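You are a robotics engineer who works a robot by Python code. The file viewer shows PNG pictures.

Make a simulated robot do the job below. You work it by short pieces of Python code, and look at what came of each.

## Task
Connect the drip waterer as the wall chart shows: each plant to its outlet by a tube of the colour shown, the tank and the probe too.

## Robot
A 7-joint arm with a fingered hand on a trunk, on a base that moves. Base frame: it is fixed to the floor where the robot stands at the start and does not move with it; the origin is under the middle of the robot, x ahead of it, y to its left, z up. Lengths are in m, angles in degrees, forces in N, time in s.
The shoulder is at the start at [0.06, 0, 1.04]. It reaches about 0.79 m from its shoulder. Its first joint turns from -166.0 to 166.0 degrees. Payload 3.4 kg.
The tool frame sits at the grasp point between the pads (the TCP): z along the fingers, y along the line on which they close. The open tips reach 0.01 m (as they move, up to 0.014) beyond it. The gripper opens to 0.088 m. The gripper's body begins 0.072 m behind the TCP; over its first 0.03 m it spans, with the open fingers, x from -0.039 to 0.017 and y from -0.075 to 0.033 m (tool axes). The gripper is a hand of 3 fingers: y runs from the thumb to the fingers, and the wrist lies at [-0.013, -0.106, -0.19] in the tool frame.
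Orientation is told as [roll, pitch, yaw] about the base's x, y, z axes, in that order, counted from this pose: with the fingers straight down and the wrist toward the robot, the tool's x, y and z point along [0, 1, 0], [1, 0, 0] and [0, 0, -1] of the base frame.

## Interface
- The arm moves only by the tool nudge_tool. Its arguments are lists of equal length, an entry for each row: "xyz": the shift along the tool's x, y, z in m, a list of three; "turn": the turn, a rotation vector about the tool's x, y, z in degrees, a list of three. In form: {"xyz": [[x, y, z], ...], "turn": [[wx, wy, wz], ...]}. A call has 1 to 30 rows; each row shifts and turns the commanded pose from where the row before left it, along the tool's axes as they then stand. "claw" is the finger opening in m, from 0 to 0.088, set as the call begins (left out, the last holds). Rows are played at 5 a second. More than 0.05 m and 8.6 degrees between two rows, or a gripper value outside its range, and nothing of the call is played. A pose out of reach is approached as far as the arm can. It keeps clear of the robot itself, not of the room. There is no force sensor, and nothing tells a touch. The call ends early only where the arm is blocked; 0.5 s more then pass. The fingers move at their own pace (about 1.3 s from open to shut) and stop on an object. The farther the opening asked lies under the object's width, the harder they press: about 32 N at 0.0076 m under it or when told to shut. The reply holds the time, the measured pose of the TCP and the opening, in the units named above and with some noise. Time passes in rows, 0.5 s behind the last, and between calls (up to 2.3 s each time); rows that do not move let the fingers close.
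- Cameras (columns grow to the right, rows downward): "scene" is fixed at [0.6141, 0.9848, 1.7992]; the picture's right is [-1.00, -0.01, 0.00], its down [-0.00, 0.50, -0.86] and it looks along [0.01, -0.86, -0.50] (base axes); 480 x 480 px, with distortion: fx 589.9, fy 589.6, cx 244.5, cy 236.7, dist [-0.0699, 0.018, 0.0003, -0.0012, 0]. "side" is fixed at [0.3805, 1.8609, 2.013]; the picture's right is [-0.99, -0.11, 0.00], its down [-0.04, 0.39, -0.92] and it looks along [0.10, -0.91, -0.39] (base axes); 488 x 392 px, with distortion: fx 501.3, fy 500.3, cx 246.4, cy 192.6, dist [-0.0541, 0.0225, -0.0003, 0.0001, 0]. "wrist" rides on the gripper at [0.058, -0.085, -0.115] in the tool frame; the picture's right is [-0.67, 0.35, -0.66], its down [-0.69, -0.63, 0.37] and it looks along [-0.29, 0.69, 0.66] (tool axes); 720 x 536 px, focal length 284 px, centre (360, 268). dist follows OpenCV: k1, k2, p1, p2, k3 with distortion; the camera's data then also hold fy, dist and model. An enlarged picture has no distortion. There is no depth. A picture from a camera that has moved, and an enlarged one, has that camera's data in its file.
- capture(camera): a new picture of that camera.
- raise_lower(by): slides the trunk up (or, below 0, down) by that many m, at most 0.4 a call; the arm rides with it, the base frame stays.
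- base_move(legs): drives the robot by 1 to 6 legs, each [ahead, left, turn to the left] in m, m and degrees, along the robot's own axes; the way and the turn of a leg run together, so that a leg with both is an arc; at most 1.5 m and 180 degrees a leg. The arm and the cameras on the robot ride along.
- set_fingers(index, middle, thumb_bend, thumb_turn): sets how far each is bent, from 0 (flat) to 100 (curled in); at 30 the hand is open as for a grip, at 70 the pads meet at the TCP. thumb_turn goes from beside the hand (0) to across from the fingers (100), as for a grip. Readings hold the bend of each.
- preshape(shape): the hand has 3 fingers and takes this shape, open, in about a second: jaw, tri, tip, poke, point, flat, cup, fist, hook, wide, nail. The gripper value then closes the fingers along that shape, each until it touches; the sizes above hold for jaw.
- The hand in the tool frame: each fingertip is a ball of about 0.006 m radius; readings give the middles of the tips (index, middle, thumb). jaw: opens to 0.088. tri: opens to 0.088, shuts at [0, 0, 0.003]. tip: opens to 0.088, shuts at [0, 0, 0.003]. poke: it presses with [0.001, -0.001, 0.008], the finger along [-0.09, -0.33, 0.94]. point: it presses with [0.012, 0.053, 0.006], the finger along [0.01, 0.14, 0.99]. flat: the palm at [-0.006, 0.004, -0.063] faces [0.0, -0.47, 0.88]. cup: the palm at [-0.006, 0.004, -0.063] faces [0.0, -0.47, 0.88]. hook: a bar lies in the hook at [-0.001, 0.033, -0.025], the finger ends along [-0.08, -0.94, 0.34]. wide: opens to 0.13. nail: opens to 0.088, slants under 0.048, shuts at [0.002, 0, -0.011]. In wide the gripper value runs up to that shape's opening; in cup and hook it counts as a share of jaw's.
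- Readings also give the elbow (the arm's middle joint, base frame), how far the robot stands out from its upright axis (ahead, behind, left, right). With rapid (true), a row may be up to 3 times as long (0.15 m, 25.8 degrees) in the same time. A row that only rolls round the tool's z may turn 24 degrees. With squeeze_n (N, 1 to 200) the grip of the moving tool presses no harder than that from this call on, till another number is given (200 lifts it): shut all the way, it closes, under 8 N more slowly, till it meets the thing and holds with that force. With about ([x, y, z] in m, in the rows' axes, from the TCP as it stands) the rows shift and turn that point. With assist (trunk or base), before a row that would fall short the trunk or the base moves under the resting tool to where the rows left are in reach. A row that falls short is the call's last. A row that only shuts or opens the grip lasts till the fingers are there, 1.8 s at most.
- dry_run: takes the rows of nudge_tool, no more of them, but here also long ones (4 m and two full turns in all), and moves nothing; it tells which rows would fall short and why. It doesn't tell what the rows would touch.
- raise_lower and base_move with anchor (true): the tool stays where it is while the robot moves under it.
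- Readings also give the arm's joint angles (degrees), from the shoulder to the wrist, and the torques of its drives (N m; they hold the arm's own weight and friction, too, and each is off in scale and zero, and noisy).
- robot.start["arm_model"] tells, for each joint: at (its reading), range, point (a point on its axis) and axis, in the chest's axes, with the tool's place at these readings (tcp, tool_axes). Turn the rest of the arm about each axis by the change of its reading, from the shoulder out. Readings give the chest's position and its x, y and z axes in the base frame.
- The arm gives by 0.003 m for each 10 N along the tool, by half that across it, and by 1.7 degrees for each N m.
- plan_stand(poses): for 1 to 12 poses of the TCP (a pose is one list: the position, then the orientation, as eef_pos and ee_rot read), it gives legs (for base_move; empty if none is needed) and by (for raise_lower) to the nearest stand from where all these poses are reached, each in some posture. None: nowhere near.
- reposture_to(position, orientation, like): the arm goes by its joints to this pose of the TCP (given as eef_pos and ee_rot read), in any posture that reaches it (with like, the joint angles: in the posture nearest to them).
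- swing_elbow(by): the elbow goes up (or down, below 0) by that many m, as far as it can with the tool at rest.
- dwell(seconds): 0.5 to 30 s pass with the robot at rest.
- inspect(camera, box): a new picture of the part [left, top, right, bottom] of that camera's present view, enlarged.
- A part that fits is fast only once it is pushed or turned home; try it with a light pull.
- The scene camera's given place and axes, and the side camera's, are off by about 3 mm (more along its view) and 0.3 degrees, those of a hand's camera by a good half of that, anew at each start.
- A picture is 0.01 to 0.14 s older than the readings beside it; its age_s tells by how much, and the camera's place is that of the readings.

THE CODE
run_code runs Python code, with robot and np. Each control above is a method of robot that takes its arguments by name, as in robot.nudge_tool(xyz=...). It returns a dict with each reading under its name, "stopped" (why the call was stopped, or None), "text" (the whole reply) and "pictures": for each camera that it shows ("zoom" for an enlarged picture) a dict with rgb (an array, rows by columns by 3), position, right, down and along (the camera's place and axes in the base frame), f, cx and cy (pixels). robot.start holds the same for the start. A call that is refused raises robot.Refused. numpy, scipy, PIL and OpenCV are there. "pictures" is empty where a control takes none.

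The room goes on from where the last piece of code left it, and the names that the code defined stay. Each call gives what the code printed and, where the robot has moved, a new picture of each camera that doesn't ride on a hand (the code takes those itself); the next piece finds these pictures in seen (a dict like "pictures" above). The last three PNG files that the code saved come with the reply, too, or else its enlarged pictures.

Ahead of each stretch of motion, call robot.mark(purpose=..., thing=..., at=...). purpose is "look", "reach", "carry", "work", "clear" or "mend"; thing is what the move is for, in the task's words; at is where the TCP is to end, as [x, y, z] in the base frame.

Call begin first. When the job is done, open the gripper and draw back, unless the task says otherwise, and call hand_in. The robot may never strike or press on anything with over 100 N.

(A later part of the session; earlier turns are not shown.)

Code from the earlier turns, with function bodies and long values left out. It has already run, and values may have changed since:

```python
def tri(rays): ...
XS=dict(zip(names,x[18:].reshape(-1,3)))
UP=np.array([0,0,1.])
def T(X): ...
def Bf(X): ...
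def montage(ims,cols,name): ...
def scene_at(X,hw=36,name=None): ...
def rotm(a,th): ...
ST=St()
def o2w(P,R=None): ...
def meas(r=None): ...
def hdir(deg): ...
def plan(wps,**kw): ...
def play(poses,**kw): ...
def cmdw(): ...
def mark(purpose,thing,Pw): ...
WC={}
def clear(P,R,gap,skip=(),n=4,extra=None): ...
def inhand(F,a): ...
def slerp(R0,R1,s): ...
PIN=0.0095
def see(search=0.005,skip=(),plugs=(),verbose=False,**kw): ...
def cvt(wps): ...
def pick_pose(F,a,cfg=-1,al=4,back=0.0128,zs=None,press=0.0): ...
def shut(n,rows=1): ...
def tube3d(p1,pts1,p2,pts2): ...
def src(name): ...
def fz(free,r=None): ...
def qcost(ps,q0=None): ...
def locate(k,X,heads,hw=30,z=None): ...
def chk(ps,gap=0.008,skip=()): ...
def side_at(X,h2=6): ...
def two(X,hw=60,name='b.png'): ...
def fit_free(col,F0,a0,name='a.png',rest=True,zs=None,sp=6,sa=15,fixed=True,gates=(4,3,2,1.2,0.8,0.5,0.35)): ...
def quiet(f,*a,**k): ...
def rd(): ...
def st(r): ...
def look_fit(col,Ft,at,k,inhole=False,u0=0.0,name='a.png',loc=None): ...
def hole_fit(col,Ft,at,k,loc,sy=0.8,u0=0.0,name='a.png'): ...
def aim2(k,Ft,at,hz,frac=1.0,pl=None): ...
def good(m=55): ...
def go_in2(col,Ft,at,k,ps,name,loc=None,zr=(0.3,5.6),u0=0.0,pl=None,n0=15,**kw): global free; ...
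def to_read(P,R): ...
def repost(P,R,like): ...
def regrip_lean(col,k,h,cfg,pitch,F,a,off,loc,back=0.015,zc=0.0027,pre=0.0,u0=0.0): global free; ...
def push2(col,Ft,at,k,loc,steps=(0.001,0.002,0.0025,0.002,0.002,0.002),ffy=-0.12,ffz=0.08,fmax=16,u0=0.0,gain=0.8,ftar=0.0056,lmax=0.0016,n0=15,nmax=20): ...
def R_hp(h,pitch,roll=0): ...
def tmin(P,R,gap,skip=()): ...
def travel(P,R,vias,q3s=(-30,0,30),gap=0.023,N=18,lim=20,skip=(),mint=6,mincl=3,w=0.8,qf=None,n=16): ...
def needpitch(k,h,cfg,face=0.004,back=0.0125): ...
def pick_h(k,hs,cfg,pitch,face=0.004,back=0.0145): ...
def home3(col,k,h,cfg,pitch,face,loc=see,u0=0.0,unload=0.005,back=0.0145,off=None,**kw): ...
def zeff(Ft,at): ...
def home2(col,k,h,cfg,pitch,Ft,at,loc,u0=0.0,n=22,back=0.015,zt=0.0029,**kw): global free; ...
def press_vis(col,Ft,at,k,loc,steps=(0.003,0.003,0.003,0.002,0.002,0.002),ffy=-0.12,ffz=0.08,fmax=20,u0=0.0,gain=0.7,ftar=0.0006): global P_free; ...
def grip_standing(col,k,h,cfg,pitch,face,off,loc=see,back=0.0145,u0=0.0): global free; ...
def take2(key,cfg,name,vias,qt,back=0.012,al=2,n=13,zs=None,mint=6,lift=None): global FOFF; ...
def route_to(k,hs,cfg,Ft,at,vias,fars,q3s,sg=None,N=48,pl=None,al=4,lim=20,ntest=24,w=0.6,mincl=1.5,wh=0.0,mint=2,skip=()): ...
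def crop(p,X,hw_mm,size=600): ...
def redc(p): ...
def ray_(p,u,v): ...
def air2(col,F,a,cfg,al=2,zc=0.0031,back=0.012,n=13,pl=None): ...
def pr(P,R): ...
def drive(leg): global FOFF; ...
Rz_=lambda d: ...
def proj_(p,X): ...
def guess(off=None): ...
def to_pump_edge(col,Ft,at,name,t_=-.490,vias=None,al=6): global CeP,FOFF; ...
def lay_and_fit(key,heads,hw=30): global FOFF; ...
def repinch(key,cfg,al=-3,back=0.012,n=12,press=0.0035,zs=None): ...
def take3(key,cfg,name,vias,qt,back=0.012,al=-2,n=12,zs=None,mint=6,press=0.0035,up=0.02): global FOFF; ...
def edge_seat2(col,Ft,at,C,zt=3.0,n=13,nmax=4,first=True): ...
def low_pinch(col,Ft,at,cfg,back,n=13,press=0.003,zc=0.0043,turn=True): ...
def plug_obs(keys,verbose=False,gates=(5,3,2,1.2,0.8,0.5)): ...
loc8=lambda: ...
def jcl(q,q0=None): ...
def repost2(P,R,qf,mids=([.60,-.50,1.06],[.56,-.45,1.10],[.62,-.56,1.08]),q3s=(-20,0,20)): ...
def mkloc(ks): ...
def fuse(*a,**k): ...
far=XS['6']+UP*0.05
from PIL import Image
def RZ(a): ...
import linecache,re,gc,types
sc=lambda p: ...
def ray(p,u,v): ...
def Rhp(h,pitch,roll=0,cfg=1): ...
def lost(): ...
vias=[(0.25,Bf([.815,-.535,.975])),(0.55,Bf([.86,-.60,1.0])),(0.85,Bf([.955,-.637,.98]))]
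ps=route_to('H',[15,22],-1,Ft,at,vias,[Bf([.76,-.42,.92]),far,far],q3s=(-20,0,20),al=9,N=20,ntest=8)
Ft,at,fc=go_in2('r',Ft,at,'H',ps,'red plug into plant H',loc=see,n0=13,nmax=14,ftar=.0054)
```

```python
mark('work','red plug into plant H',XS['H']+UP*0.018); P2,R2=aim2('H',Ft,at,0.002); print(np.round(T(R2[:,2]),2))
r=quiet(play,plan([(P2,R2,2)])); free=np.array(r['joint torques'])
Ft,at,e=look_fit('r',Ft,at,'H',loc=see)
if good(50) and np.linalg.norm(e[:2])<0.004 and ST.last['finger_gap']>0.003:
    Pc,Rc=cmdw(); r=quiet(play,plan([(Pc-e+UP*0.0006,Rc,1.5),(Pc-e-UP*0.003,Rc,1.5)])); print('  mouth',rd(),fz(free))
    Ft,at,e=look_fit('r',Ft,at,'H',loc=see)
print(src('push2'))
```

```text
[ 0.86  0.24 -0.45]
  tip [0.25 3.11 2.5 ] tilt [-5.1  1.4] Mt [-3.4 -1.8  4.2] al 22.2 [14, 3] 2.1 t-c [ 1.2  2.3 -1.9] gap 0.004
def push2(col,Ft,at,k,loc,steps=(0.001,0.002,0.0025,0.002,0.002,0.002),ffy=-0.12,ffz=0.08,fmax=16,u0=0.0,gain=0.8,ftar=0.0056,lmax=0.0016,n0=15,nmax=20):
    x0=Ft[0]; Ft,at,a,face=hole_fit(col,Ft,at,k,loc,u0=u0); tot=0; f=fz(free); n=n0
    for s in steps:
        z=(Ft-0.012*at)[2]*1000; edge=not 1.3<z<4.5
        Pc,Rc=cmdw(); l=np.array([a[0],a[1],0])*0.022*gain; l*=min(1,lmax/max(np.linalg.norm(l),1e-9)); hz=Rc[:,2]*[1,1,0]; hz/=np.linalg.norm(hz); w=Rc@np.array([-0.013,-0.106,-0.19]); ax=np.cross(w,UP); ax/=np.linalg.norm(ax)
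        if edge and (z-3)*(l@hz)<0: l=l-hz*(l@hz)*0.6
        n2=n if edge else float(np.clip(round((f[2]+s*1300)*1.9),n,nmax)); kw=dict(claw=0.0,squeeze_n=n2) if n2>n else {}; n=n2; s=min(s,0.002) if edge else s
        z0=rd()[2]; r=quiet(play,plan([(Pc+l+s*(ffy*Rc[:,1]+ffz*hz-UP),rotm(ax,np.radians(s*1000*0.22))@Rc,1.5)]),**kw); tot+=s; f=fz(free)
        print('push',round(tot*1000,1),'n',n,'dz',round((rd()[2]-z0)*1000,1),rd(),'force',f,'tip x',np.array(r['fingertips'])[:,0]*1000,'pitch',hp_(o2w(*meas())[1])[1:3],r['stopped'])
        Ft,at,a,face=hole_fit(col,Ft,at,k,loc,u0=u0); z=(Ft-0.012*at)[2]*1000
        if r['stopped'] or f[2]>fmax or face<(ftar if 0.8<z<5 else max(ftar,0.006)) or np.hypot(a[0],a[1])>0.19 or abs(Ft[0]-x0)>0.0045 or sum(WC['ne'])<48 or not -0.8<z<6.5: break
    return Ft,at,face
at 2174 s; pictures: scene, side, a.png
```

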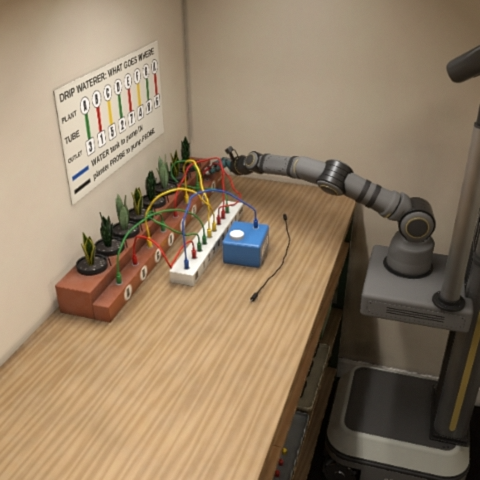

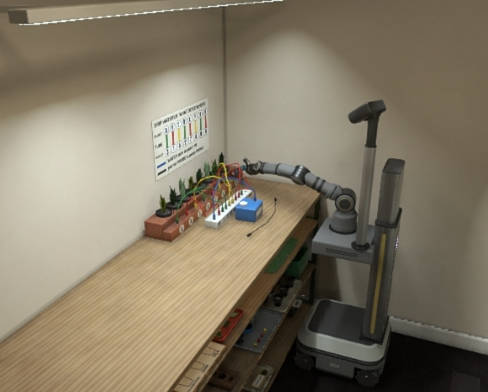

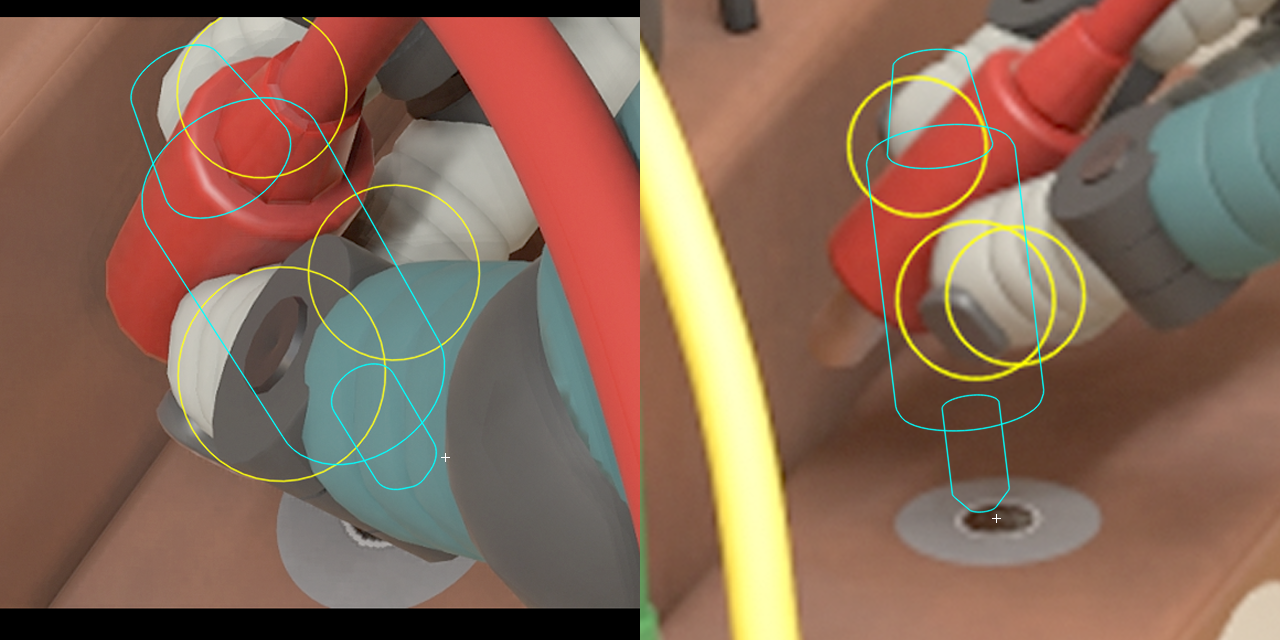

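```python
print(src('upright')); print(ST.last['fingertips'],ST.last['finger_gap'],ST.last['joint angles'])
quiet(see); best=None; T0=(WC['tool'],WC['pose'])
for al0,ay in ((68,0.0),(75,-0.15)):
    WC['tool'],WC['pose']=T0
    a0=np.array([-np.cos(np.radians(al0)),ay,np.sin(np.radians(al0))]); a0/=np.linalg.norm(a0); F0=np.array([-0.001,-0.002,0.002])+0.012*a0
    Pw,Rw=WC['tool']; F,a=fit_free('r',Pw+Rw@F0,Rw@a0,rest=False,name='c.png',sa=20); s_=sum(WC['ne'])-2*WC['so'].cost
    if best is None or s_>best[0]: best=(s_,F,a)
F,a=fit_free('r',best[1],best[2],rest=False,name='c.png',sa=10,gates=(1.2,0.8,0.5,0.35)); Ft,at=inhand(F,a); print(np.round(Ft*1000,1),np.round(at,2),'tip',np.round(T(F+PIN*a-XS['H'])*1000,1))
```

```text
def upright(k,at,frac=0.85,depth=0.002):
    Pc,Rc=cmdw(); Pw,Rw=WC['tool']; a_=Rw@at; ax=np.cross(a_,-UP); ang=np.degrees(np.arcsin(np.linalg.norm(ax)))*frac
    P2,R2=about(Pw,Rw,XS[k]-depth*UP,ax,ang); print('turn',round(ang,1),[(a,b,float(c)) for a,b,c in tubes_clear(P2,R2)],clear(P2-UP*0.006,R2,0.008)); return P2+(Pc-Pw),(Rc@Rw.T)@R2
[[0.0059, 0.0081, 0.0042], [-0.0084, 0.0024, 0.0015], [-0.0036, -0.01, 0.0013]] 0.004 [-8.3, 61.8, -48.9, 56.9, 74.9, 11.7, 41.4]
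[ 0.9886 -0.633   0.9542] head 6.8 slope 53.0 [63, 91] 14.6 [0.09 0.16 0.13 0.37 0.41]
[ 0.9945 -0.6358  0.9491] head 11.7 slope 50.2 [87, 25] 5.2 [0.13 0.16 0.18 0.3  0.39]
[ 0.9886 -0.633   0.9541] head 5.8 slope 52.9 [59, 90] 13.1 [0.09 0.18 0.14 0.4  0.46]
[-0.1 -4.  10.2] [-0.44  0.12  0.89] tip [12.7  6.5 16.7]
at 2174 s; pictures: c.png
```

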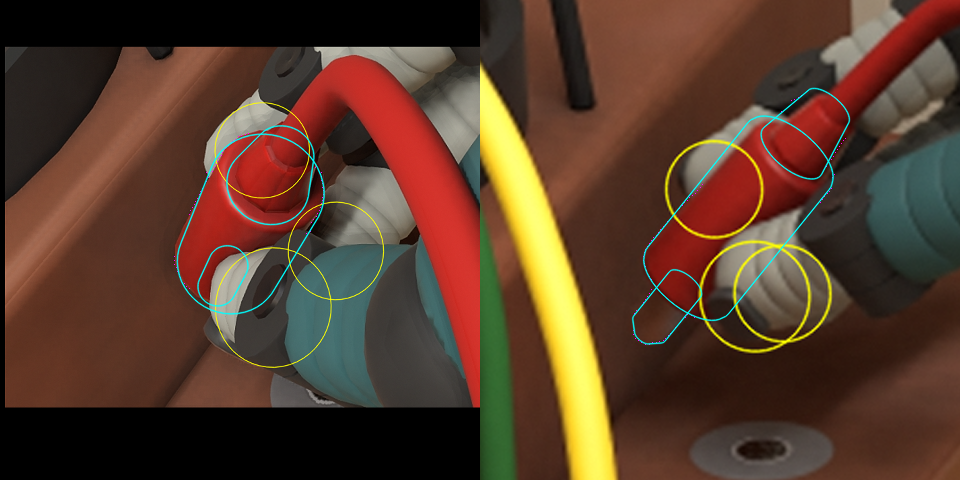

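```python
Pw,Rw=WC['tool']; Pc,Rc=cmdw(); a_=Rw@at; ax_=np.cross(a_,-UP); an_=np.arcsin(np.linalg.norm(ax_)); ax_/=np.linalg.norm(ax_); tipt=Ft+PIN*at
print({k_:v_ for k_,v_ in ST.last.items() if 'out' in k_ or 'chest' in k_ or 'elbow' in k_})
CAND={}
for f_ in (0.45,0.6,0.75,0.9):
    for dy in (0,10):
        R_=RZ(dy)@rotm(ax_,an_*f_)@Rw; P_=XS['H']+UP*0.003-R_@tipt; p1=plan(cvt([(slerp and (Pw+P_)/2+UP*0.004,slerp(Rw,R_,.5),3),(P_,R_,3)])); q_=qcost(p1); CAND[f_,dy]=(P_,R_,p1)
        print(f_,dy,'tilt',round(np.degrees(an_*(1-f_))),np.round(q_[:4],4),q_[4],clear(P_-UP*0.008,R_,0.008,n=2),tmin(P_,R_,0.008))
```

```text
{'elbow': [0.3581, -0.5522, 1.0855], "joints allow a turn about the tool's z of": [0.0, 0.0], 'stands out': [0.787, 0.268, 0.26, 0.272], 'chest position': [0.0696, -0.4699, 0.9824], 'chest axes': [[0.9564, -0.2921, -0.0002], [0.2921, 0.9564, -0.0004], [0.0003, 0.0003, 1.0]]}
0.45 0 tilt 20 [  6.229  116.0865  11.7      0.    ] [-5, 71, -67, 39, 59, 38, 65] [('mtip-ledge', -5.4), ('mid-ledge', -3.5)] (75.4, 'g2', 'thumb')
0.45 10 tilt 20 [ 4.3594 89.1604 11.7     0.    ] [1, 68, -56, 37, 64, 37, 48] [('mtip-ledge', -5.4), ('mid-ledge', -3.5)] (78.9, 'g2', 'thumb')
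0.6 0 tilt 15 [ 15.6191 192.7295  11.7      0.002 ] [7, 76, -71, 14, 55, 51, 77] [('mtip-ledge', -4.3), ('mid-ledge', -2.0)] (72.4, 'g2', 'cam')
0.6 10 tilt 15 [ 18.1838 164.1001  11.7      0.0025] [10, 75, -62, 14, 59, 49, 62] [('mtip-ledge', -4.3), ('mid-ledge', -2.0)] (77.8, 'g2', 'thumb')
0.75 0 tilt 9 [ 19.6606 215.9221  11.7      0.0219] [9, 77, -74, 8, 55, 58, 78] [('mtip-ledge', -3.1), ('mid-ledge', -0.6)] (63.8, 'g2', 'cam')
0.75 10 tilt 9 [ 19.4675 189.5568  11.7      0.0215] [11, 76, -66, 9, 58, 55, 64] [('mtip-ledge', -3.1), ('mid-ledge', -0.6)] (74.5, 'g2', 'cam')
0.9 0 tilt 4 [ 23.0134 226.2052  11.7      0.0389] [9, 77, -75, 7, 55, 63, 77] [('mtip-ledge', -2.1), ('mid-ledge', 0.7)] (56.3, 'g2', 'cam')
0.9 10 tilt 4 [ 22.525  202.5287  11.7      0.0373] [10, 76, -69, 9, 57, 59, 64] [('mtip-ledge', -2.1), ('mid-ledge', 0.7)] (64.8, 'g2', 'cam')
at 2174 s; pictures: none, as the robot has not moved
```

```python
P_,R_,p1=CAND[0.45,10]; r=quiet(play,p1); print(r['stopped'],r['joint angles'],r['fingertips'],r['finger_gap']); free=np.array(r['joint torques'])
def tri_fit(Ft,at,k='H',col='r',loc=see,sa=8,gates=(2.5,2,1.2,0.8,0.5,0.35)):
    quiet(loc); Pw,Rw=WC['tool']; F,a=fit_free(col,Pw+Rw@Ft,Rw@at,rest=False,name='c.png',sa=sa,sp=3,gates=gates); Ft,at=inhand(F,a); e=F+PIN*a-XS[k]
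    print([o[0] for o in WC['obs']],np.round(Ft*1000,1),np.round(at,2),'tip',np.round(T(e)*1000,1),'tilt',np.round(np.degrees(T(a)[:2]),1),'t-c',np.round(T(Pw-cmdw()[0])*1000,1)); return Ft,at,e
Ft,at,e=tri_fit(Ft,at)
```

```text
None [1.7, 68.6, -55.7, 35.5, 62.9, 37.5, 48.3] [[0.0055, 0.0076, 0.0032], [-0.0094, 0.0024, 0.0014], [-0.0027, -0.0095, 0.0024]] 0.0024
[ 0.9807 -0.6466  0.9379] head 20.4 slope 62.2 [79, 120] 18.1 [0.07 0.11 0.14 0.34 0.34]
['H'] [-0.4 -1.4 14.7] [-0.32  0.1   0.94] tip [ 3.2 -6.2 -0.4] tilt [25.   9.3] t-c [-1.3 -4.  -2.2]
at 2177 s; pictures: scene, side, c.png
```

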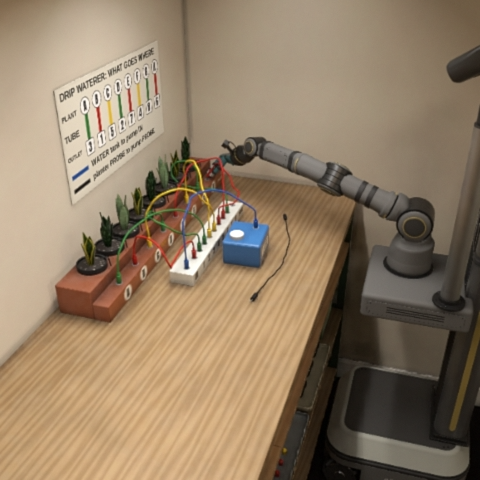

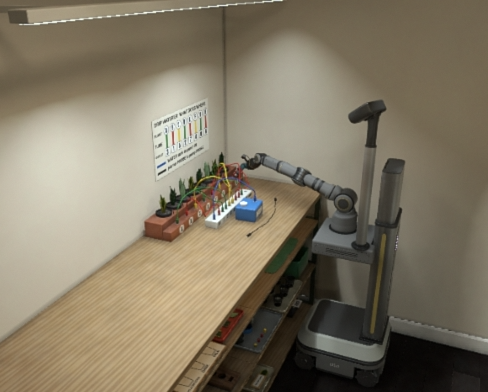

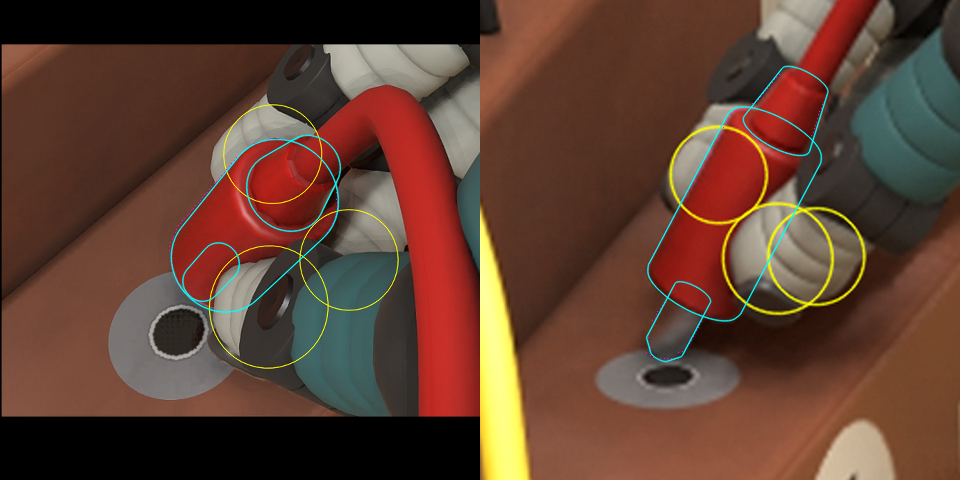

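```python
Ft2,at2,e=look_fit('r',Ft,at,'H',loc=see); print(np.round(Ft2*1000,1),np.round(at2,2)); print(src('look_fit')); print(src('fuse')); print(src('hole_fit'))
```

```text
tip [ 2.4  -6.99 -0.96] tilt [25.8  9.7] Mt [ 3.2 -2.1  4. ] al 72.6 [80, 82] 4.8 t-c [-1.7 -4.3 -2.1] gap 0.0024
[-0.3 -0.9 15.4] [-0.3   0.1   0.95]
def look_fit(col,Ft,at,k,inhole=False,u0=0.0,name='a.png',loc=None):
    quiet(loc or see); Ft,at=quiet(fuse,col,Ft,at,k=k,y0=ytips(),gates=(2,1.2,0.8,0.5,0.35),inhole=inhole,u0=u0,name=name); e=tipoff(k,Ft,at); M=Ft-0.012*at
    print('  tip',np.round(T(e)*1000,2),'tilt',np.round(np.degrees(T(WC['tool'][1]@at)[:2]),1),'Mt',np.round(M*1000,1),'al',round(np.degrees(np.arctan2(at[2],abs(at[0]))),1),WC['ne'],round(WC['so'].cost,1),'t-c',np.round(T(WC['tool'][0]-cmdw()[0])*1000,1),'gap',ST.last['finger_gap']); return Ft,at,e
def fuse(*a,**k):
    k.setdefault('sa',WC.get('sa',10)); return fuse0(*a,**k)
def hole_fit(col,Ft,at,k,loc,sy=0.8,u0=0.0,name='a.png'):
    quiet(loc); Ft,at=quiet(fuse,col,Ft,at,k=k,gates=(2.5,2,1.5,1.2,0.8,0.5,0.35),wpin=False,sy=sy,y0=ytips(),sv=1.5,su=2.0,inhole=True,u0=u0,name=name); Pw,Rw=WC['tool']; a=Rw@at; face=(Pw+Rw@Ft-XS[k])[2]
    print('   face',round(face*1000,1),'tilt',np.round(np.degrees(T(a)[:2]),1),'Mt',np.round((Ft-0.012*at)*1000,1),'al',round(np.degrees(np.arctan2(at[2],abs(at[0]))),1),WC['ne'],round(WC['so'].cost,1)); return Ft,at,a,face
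at 2177 s; pictures: a.png
```

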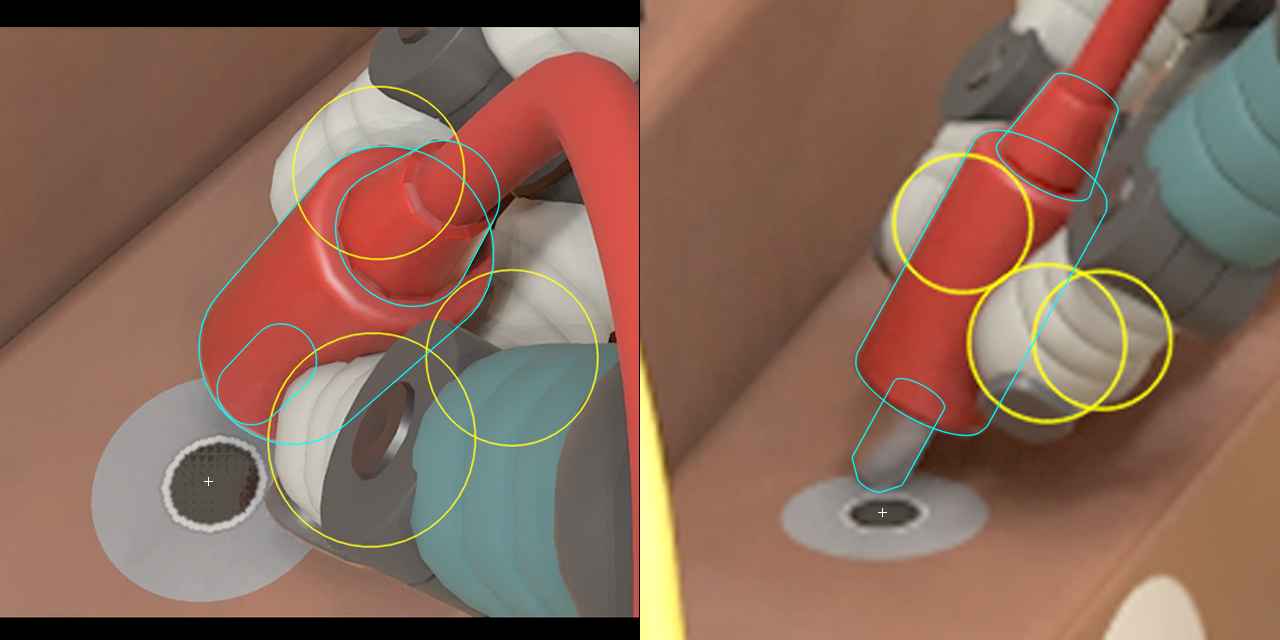

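```python
Ft,at=Ft2,at2; Pc,Rc=cmdw(); e_=Bf([2.2,-6.6,0])/1000
r=quiet(play,plan([(Pc+UP*0.003,Rc,1),(Pc-e_+UP*0.003,Rc,1.5),(Pc-e_+UP*0.0018,Rc,1)])); free=np.array(r['joint torques'])
Ft,at,e=look_fit('r',Ft,at,'H',loc=see); print(np.round(Ft*1000,1),np.round(at,2),r['fingertips'])
```

```text
tip [-2.38  3.28  0.64] tilt [22.6  5. ] Mt [ 3.2 -3.2  3.6] al 67.4 [79, 91] 13.0 t-c [-2.5  0.  -1.9] gap 0.0005
[-1.3 -1.4 14.5] [-0.38  0.15  0.91] [[0.0054, 0.0056, 0.0039], [-0.008, 0.0017, 0.0005], [-0.0045, -0.0091, 0.0016]]
at 2178 s; pictures: scene, side, a.png
```

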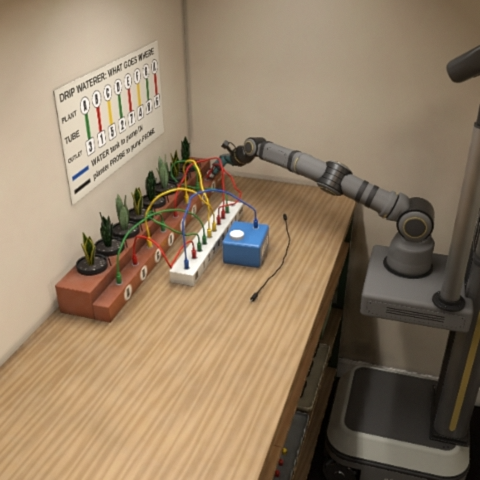

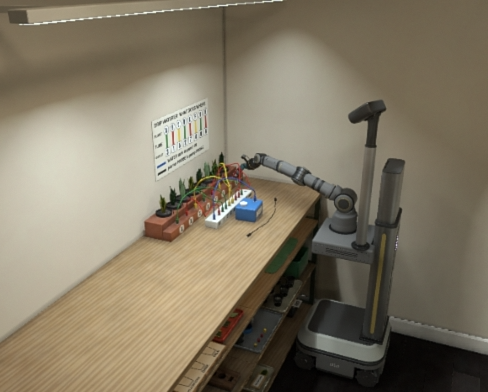

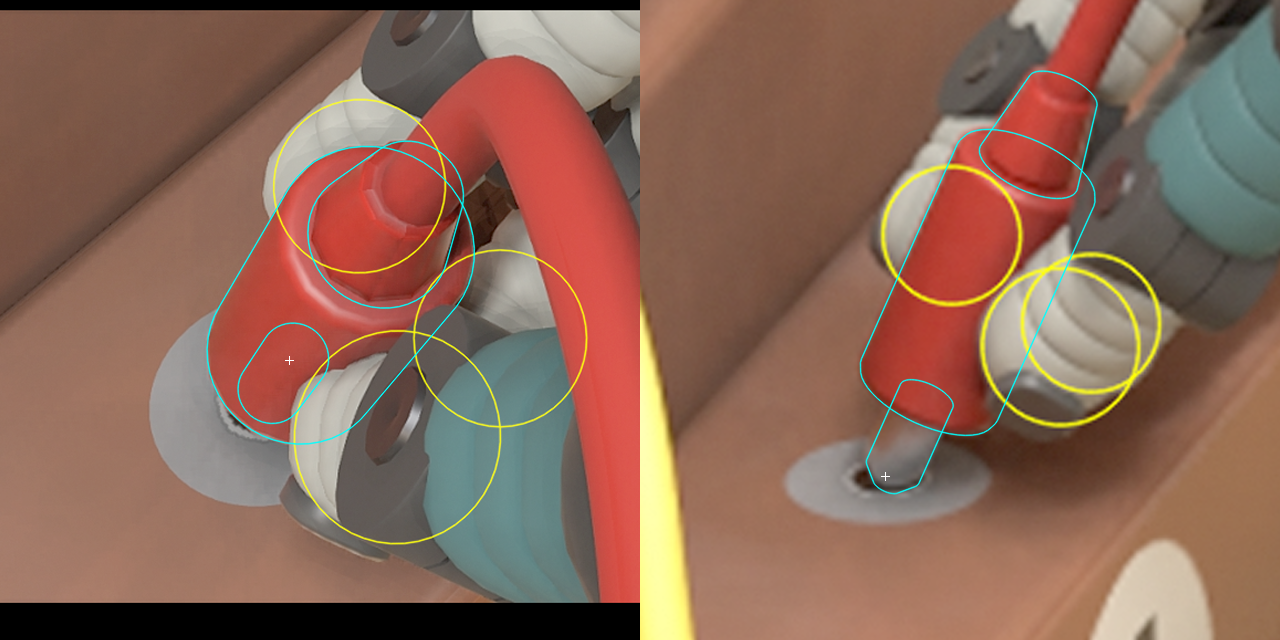

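```python
print(src('guess')); print(src('see'))
Pc,Rc=cmdw(); TM=Bf([-1.7,-4.3,-2.1])/1000-(o2w(*meas())[0]-Pc); print(np.round(T(TM)*1000,1))
def locM():
    quiet(guess); Pw,Rw=WC['tool']; e=o2w(*meas())[0]+TM-Pw; WC['tool']=(Pw+e,Rw); WC['pose']=(WC['pose'][0]+e,WC['pose'][1])
r=quiet(play,plan([(Pc+Bf([1.2,.7,-.3])/1000,Rc,1),(Pc+Bf([2.2,1.0,-3.0])/1000,Rc,1.5),(Pc+Bf([6.5,2.0,-5.0])/1000,Rc,2)])); print(rd(),fz(free),r['fingertips'],r['joint angles'])
a1=np.array([-0.52,0.1,0.85]); a1/=np.linalg.norm(a1); M1=Ft-0.012*at
Ft,at,a,face=hole_fit('r',M1+0.012*a1,a1,'H',locM); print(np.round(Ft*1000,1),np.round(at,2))
```

```text
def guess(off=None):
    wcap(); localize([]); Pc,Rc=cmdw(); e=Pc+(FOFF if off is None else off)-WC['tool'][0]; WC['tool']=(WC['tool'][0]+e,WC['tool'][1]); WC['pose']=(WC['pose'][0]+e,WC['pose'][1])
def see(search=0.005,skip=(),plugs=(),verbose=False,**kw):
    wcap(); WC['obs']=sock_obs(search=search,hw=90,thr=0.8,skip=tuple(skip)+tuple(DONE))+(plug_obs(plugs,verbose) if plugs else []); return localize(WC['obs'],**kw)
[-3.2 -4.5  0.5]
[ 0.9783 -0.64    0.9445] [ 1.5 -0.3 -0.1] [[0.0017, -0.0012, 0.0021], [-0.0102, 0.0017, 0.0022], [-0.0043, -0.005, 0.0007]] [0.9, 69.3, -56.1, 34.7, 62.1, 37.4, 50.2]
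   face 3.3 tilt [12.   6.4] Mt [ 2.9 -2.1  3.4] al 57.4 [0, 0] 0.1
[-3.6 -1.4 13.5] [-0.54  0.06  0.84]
at 2180 s; pictures: scene, side, a.png
```

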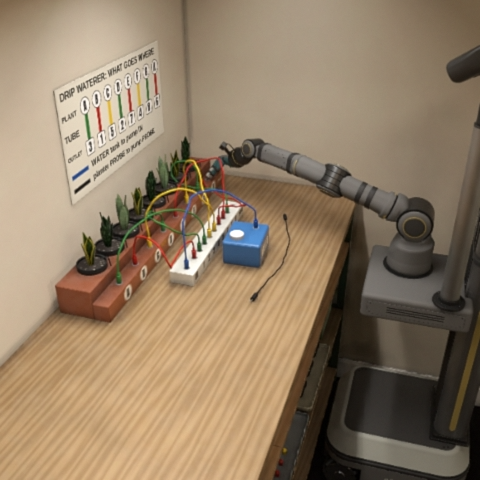

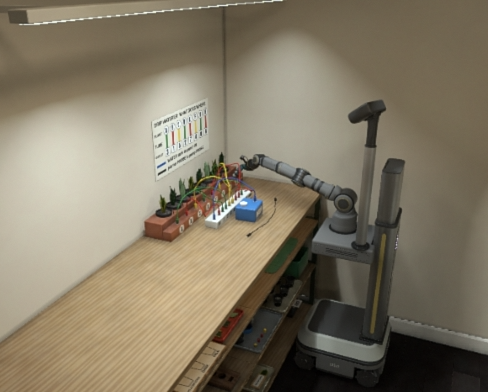

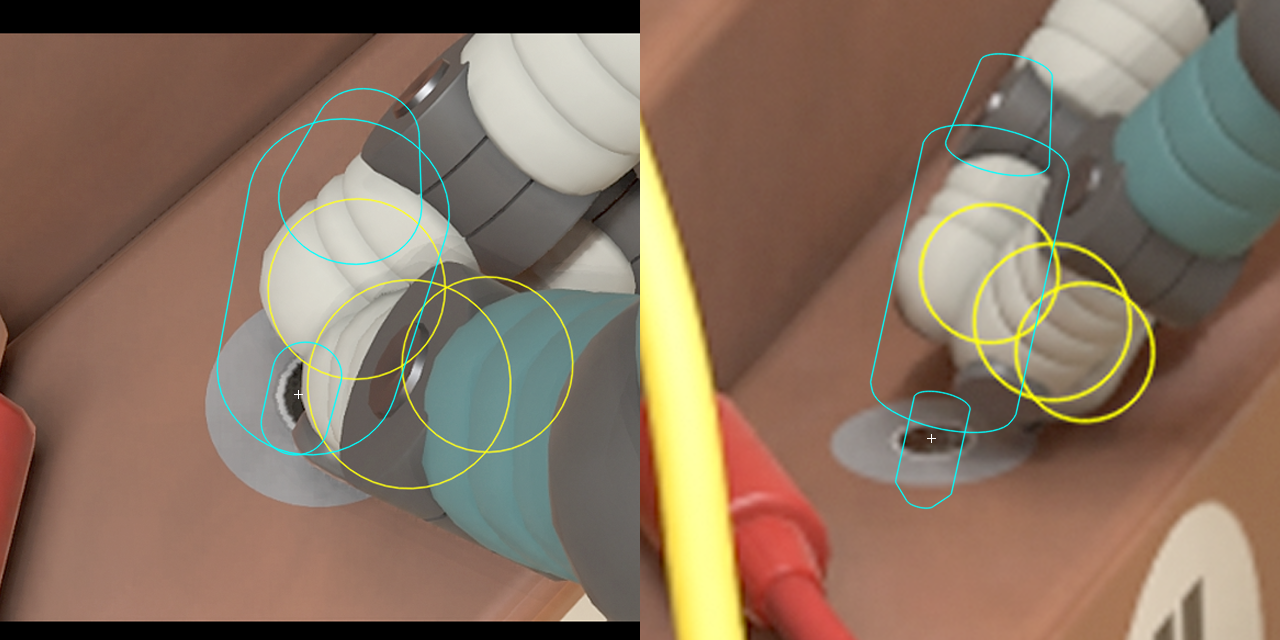

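```python
two(Bf([.97,-.59,.935]),36,'b.png')
Image.fromarray(robot.capture(camera='wrist')['pictures']['wrist']['rgb']).save('a.png')
ZL=XS['H'][2]-0.0003; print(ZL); print(src('pick_pose')); print(src('slope_pose'))
im=locate('r3a',Bf([.992,-.60,ZL+.0065]),(-10,-25,-40,-55),hw=14,z=ZL+.0065); montage([im],1,'c.png')
```

```text
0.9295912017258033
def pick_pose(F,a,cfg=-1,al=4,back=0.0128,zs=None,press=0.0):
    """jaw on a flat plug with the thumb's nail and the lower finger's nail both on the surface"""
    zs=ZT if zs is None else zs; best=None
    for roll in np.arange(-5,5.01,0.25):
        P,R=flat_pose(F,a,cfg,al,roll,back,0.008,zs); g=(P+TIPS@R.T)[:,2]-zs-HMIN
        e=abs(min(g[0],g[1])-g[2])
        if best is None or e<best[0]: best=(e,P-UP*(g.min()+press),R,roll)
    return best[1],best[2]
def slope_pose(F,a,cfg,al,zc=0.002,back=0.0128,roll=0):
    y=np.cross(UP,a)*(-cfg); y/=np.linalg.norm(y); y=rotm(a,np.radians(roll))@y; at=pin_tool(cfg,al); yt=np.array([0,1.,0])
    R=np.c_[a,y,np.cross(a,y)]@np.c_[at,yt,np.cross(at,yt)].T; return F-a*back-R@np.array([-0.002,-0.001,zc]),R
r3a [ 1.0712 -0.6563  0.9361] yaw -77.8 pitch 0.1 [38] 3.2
at 2180 s; pictures: b.png, a.png, c.png
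```

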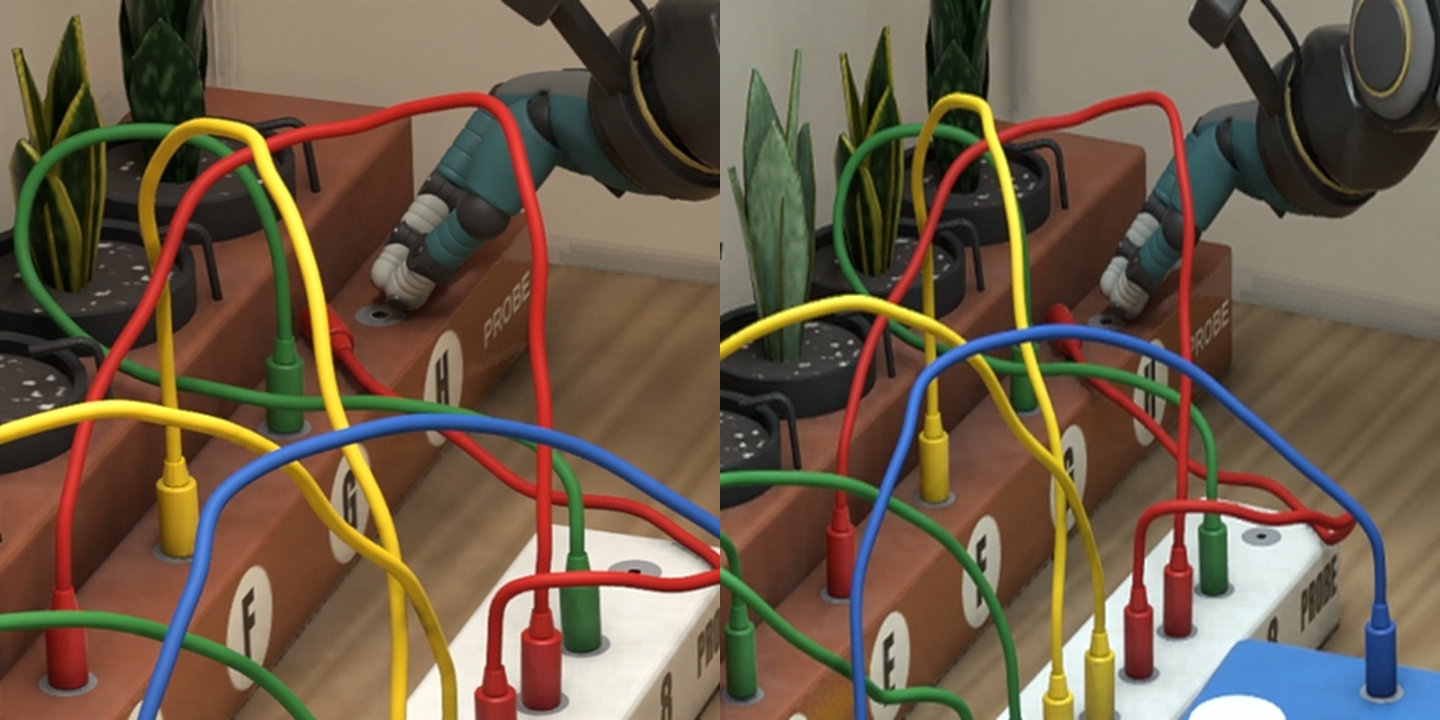

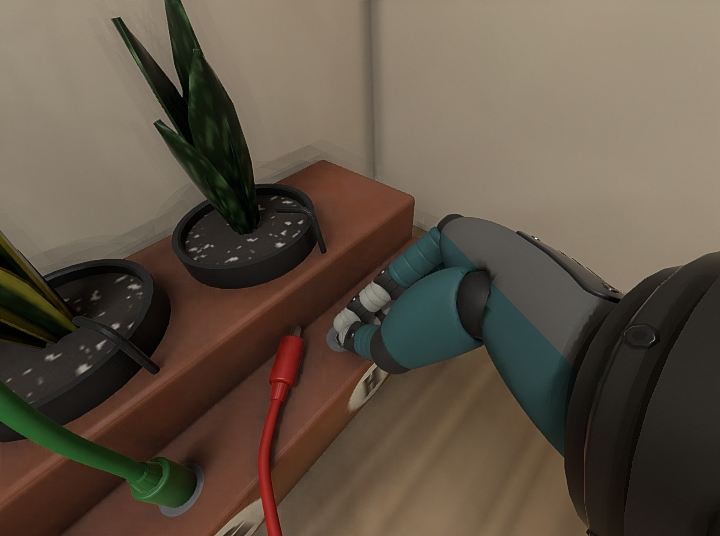

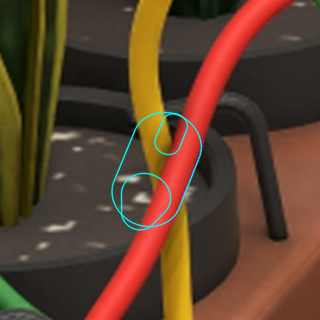

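```python
import inspect as _i
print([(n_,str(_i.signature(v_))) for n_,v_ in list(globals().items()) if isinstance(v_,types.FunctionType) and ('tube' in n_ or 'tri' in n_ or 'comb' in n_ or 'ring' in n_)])
p_=scene_at(Bf([.89,-.53,.93]),36); q_=side_at(Bf([.89,-.53,.93]),24)
from PIL import ImageDraw
ims=[]
for x_ in (p_,q_):
    im=Image.fromarray(np.asarray(x_['rgb'])); k_=720/im.size[0]; im=im.resize((720,720),Image.LANCZOS); ims.append(np.asarray(im)); print(k_)
Image.fromarray(np.hstack(ims)).save('b.png')
print(src('tri') if 'tri' in globals() else '')
```

```text
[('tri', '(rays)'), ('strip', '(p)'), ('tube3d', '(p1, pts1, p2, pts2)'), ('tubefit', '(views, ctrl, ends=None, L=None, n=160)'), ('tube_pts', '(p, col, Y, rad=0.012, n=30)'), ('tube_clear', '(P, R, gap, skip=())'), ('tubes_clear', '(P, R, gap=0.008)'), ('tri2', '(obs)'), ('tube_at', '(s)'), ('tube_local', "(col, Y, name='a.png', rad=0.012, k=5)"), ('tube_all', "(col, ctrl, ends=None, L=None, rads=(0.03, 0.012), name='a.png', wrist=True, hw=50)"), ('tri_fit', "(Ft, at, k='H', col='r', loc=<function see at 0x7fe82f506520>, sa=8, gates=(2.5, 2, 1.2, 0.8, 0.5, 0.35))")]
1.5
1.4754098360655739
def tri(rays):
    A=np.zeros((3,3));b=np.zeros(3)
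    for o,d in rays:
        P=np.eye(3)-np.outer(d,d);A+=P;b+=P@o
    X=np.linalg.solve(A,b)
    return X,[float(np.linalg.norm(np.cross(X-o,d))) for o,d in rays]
at 2180 s; pictures: b.png
```

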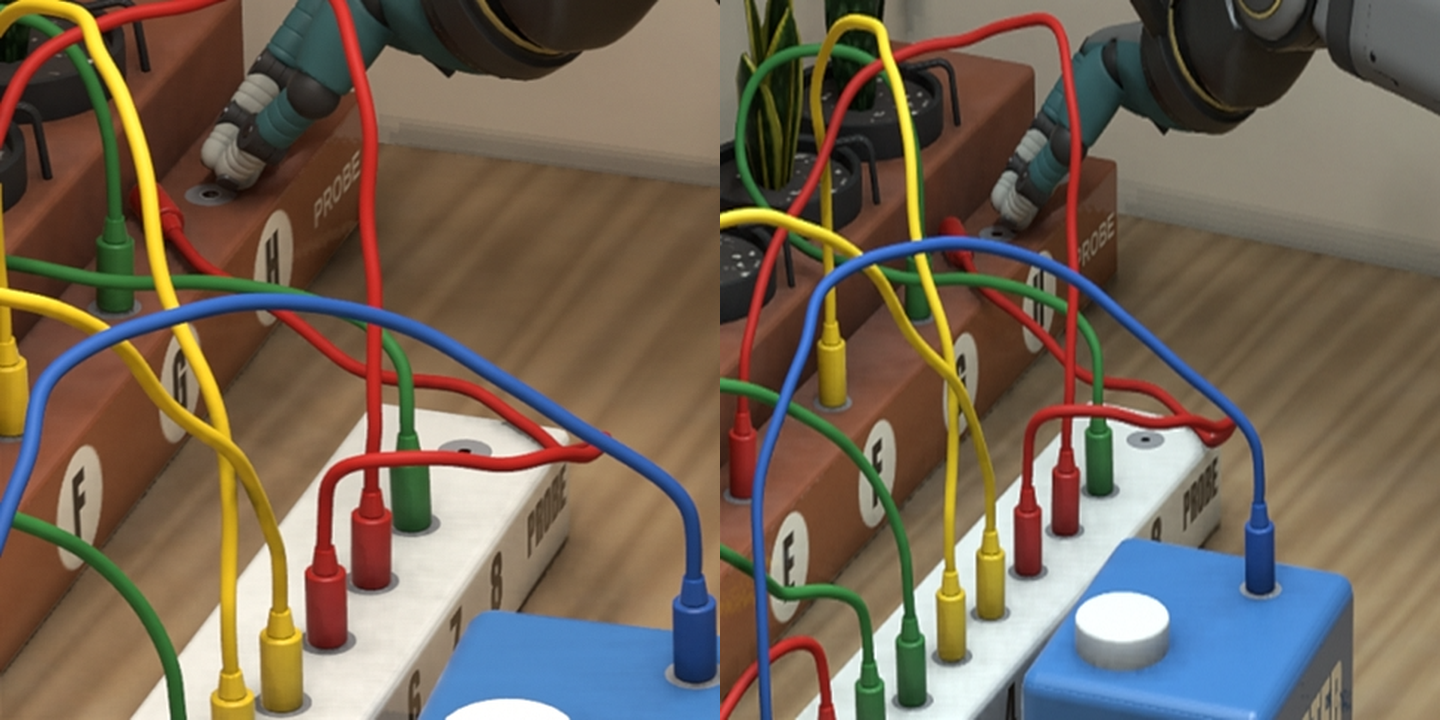

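```python
s1=[(178,236),(205,266),(280,316),(320,348),(360,372),(420,381),(465,388),(510,412),(550,442)]
s2=[(965,268),(985,292),(1020,322),(1050,350),(1075,376),(1100,383),(1140,387),(1170,403),(1200,428)]
print(src('tube3d'))
try:
    Y=tube3d(p_,np.array(s1)/1.5,q_,(np.array(s2)-[720,0])/1.4754); print(np.round([T(y) for y in np.array(Y)],3))
except Exception as ex_: print(ex_)
pw_=robot.capture(camera='wrist')['pictures']['wrist']
for u in [(288,355),(272,410),(264,470),(273,530)]:
    o,d=ray(pw_,*u); Pm,Rm=meas(); Pw,Rw=WC['tool']; o=Pw+Rw@Rm.T@(o-Pm); d=Rw@Rm.T@d; print([np.round(T(o+d*(zz-o[2])/d[2]),3) for zz in (.936,.93,.92)])
for u in s1:
    o,d=ray(p_,u[0]/1.5,u[1]/1.5); print([np.round(T(o+d*(zz-o[2])/d[2]),3).tolist() for zz in (.93,.92,.91,.90)])
```

```text
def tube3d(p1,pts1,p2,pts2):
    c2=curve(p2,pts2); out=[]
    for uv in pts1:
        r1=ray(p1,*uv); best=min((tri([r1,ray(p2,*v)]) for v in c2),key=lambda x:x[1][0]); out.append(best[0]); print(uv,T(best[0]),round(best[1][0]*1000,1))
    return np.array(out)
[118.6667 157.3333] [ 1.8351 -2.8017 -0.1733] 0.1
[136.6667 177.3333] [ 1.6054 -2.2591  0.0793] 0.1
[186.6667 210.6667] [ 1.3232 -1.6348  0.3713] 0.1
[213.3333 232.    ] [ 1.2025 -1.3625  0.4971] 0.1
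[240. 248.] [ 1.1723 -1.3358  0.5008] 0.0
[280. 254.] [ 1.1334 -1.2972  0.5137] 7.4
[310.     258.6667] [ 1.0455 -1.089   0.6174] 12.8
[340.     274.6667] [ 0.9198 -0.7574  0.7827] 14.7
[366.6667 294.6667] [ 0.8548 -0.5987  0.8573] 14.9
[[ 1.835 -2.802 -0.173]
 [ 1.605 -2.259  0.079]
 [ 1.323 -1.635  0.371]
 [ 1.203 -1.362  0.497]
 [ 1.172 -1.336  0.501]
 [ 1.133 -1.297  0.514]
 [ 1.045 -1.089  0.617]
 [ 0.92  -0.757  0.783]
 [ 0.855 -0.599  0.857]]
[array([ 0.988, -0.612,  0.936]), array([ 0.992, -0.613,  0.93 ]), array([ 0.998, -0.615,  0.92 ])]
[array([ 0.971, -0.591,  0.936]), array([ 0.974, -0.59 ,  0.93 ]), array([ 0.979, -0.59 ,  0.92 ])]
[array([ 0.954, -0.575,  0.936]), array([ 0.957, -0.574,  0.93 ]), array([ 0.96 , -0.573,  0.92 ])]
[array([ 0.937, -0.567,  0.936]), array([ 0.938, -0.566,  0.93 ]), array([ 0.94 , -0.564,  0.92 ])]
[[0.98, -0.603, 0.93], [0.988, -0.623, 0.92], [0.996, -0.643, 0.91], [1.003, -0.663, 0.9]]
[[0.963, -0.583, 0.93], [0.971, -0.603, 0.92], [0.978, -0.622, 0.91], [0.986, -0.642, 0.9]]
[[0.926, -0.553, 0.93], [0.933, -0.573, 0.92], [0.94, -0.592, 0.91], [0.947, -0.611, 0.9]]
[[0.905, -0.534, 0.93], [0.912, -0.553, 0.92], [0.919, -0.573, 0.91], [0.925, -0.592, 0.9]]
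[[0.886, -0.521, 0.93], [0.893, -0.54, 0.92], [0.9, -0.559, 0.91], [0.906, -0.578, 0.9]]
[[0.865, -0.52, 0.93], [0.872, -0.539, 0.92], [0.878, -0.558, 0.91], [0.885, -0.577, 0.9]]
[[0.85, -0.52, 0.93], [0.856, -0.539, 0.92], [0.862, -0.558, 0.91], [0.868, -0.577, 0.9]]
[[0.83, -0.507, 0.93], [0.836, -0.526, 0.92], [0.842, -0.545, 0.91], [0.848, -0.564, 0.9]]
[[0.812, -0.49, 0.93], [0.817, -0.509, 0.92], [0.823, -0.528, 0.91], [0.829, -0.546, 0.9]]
at 2180 s; pictures: none, as the robot has not moved
```

```python
quiet(guess); Xt=Bf([.897,-.546,.917]); at_=hdir(-42)
R0v=pick_pose(Xt,at_,cfg=-1,al=0)[1]; Rt=rotm(np.cross(-UP,hdir(-20)),np.radians(22))@R0v; print(np.round(T(Rt[:,2]),2),np.round(T(Rt[:,1]),2))
Ph=Xt-Rt[:,2]*0.03
ps=travel(Ph,Rt,[(0.25,Bf([.95,-.635,.975])),(0.6,Bf([.89,-.59,.985]))],q3s=(0,20,40),gap=0.034,N=12,mint=4,qf=lambda q:abs(q[4])<110)
if ps:
    mark('mend','red tube for plant H',Xt); r=quiet(play,ps,claw=0.034,squeeze_n=20); print(r['stopped'],r['joint angles']); quiet(see); FOFF=WC['tool'][0]-cmdw()[0]; print([o[0] for o in WC['obs']],np.round(T(FOFF)*1000,1))
    pw_=robot.capture(camera='wrist')['pictures']['wrist']; Image.fromarray(pw_['rgb']).save('a.png'); p_=scene_at(Bf([.89,-.53,.93]),36); Image.fromarray(p_['rgb']).resize((720,720)).save('b.png')
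```

```text
[ 0.34 -0.14 -0.93] [0.65 0.75 0.12]
[[17, 43, 0, 60, 45, 48, -95], [29, 44, 20, 60, 27, 44, -87], [39, 48, 40, 60, 6, 42, -77]]
qcost (np.float64(7.966695461523749), np.float64(276.9357539789777), np.float64(37.21868191392176), 3.983881653825811e-05, [3, 45, -26, 60, 65, 55, -101])
sim (26, [('mtip-ledge', 4.7), ('mid-ledge', 7.0), ('itip-box', 10.3), ('itip-pots', 11.3), ('itip-pump', 21.6)], [3, 45, -26, 60, 65, 55, -101], 0.0)
tubes {'g3': ('index', 250.7), 'y1': ('index', 177.1), 'g1': ('mid', 251.2), 'b1': ('cam', 226.0), 'y2': ('mid', 83.6), 'r2': ('index', 97.9), 'g2': ('index', 44.4)}
None [3.0, 45.7, -26.3, 59.7, 65.6, 54.8, -100.6]
['PR', 'H'] [-0.6 -2.8 -1.5]
at 2186 s; pictures: scene, side, a.png, b.png
```

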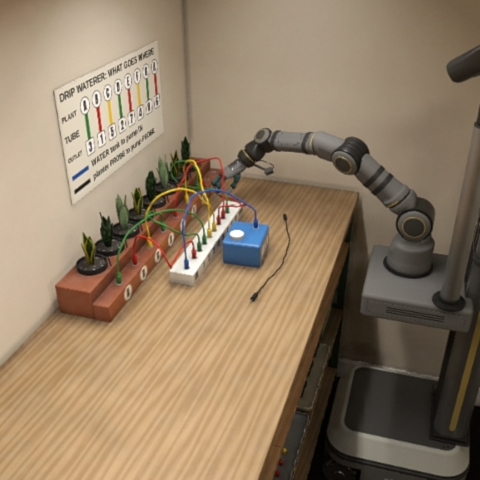

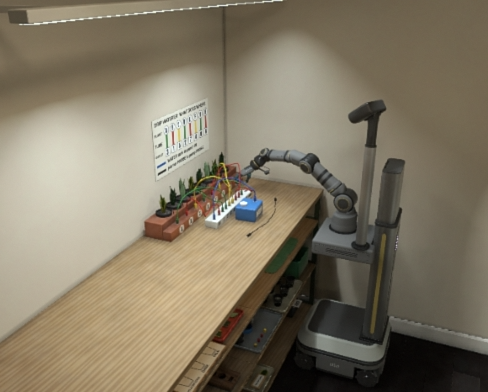

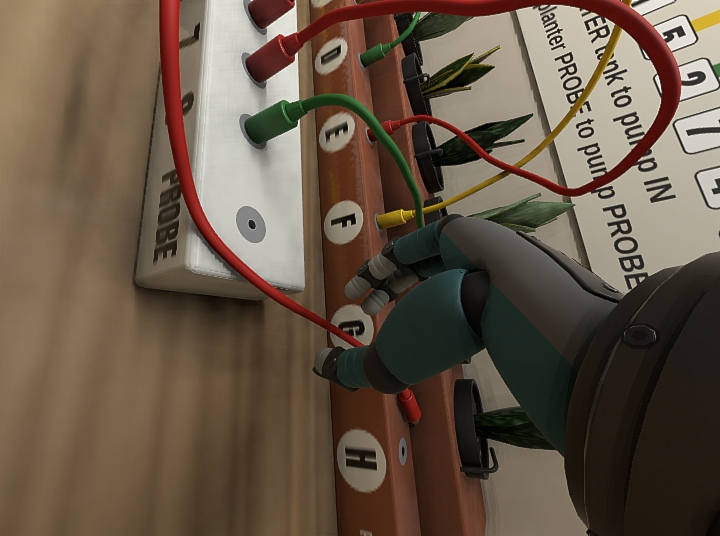

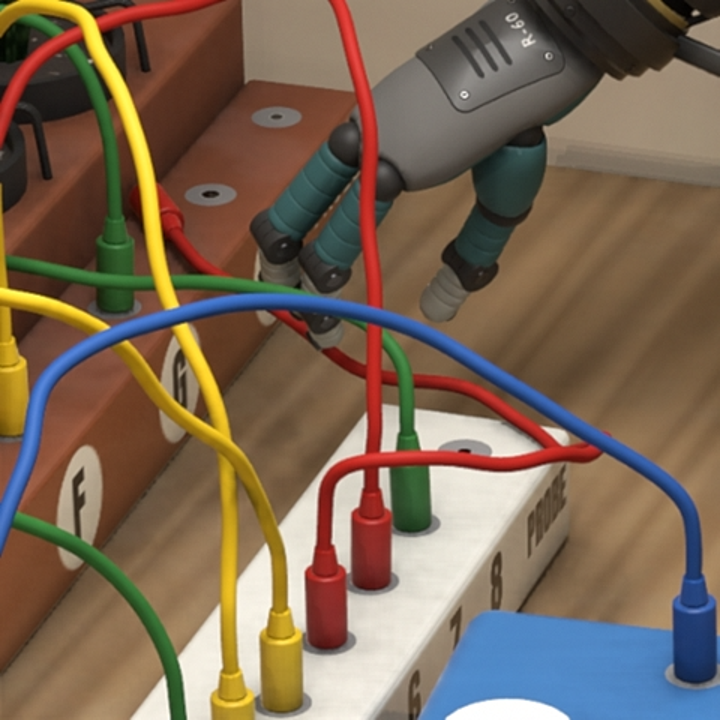

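```python
Pm,Rm=meas(); Pw,Rw=WC['tool']
def wray(u):
    o,d=ray(pw_,*u); return Pw+Rw@Rm.T@(o-Pm),Rw@Rm.T@d
s1a=np.array([(205,266),(280,316),(320,348),(360,372),(420,381),(465,388),(510,412),(550,442)])/1.5
ss=np.linspace(0,len(s1a)-1,120); cs=np.c_[np.interp(ss,range(len(s1a)),s1a[:,0]),np.interp(ss,range(len(s1a)),s1a[:,1])]
YY=[]
for u in [(262,284),(290,304),(310,317),(330,328),(345,337),(358,344)]:
    b_=min((tri([wray(u),ray(p_,*v)]) for v in cs),key=lambda x:x[1][0]); YY.append(b_[0]); print(u,np.round(T(b_[0]),4),round(b_[1][0]*1000,1),np.round(Rw.T@(b_[0]-Pw)*1000))
```

```text
(262, 284) [ 0.8462 -0.5254  0.9248] 0.2 [ 47. -16.   1.]
(290, 304) [ 0.8669 -0.5329  0.9233] 0.0 [29. -8. 11.]
(310, 317) [ 0.8865 -0.5387  0.9207] 0.1 [13.  0. 21.]
(330, 328) [ 0.9047 -0.5452  0.9221] 0.1 [-4.  7. 26.]
(345, 337) [ 0.9167 -0.5513  0.9252] 0.0 [-17.  11.  28.]
(358, 344) [ 0.9268 -0.5564  0.9287] 0.3 [-29.  15.  29.]
at 2186 s; pictures: none, as the robot has not moved
```

```python
Xt=Bf([.912,-.549,.924]); Pc,Rc=cmdw(); e=Xt-(Pw+Rw@np.array([-0.002,0,0.0015]))
r=quiet(play,plan([(Pc+e-Rc[:,2]*0.012,Rc,1.5),(Pc+e,Rc,1.5)])); quiet(shut,12); print(ST.last['fingertips'])
Rl=pick_pose(Xt,hdir(-92),cfg=-1,al=0)[1]
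p1=plan(cvt([(Bf([.90,-.555,.985]),Rc,3),(Bf([.82,-.585,1.01]),slerp(Rc,Rl,.6),4),(Bf([.765,-.60,.99]),Rl,4),(Bf([.76,-.585,.94]),Rl,3),(Bf([.76,-.535,.902]),Rl,4)])); chk(p1,0.008)
mark('mend','red tube for plant H',Bf([.76,-.535,.902])); r=quiet(play,p1); print(r['stopped'],r['joint angles']); quiet(guess)
two(Bf([.78,-.6,.90]),50,'b.png'); Image.fromarray(robot.capture(camera='wrist')['pictures']['wrist']['rgb']).save('a.png')
```

```text
[[0.0063, 0.0034, 0.0041], [-0.009, 0.0037, 0.005], [-0.0005, -0.0093, 0.005]]
qcost (np.float64(11.8531609222767), np.float64(289.68163474580217), np.float64(32.107137389914364), 6.481276264525819e-05, [-21, 30, -43, 98, 53, 32, -50])
sim (20, [('mtip-table', -4.7), ('mid-table', 0.1), ('index-pump', 0.3), ('itip-pump', 16.1), ('mid-ledge', 23.1)], [-21, 30, -43, 98, 53, 32, -50], 0.0001)
tubes {'g3': ('cam', 256.0), 'y1': ('index', 186.0), 'g1': ('index', 252.2), 'b1': ('cam', 141.3), 'y2': ('mid', 74.4), 'r2': ('index', 112.0), 'g2': ('mid', 30.9)}
None [-23.3, 30.7, -46.3, 97.2, 54.7, 33.4, -50.0]
at 2194 s; pictures: scene, side, b.png, a.png
```

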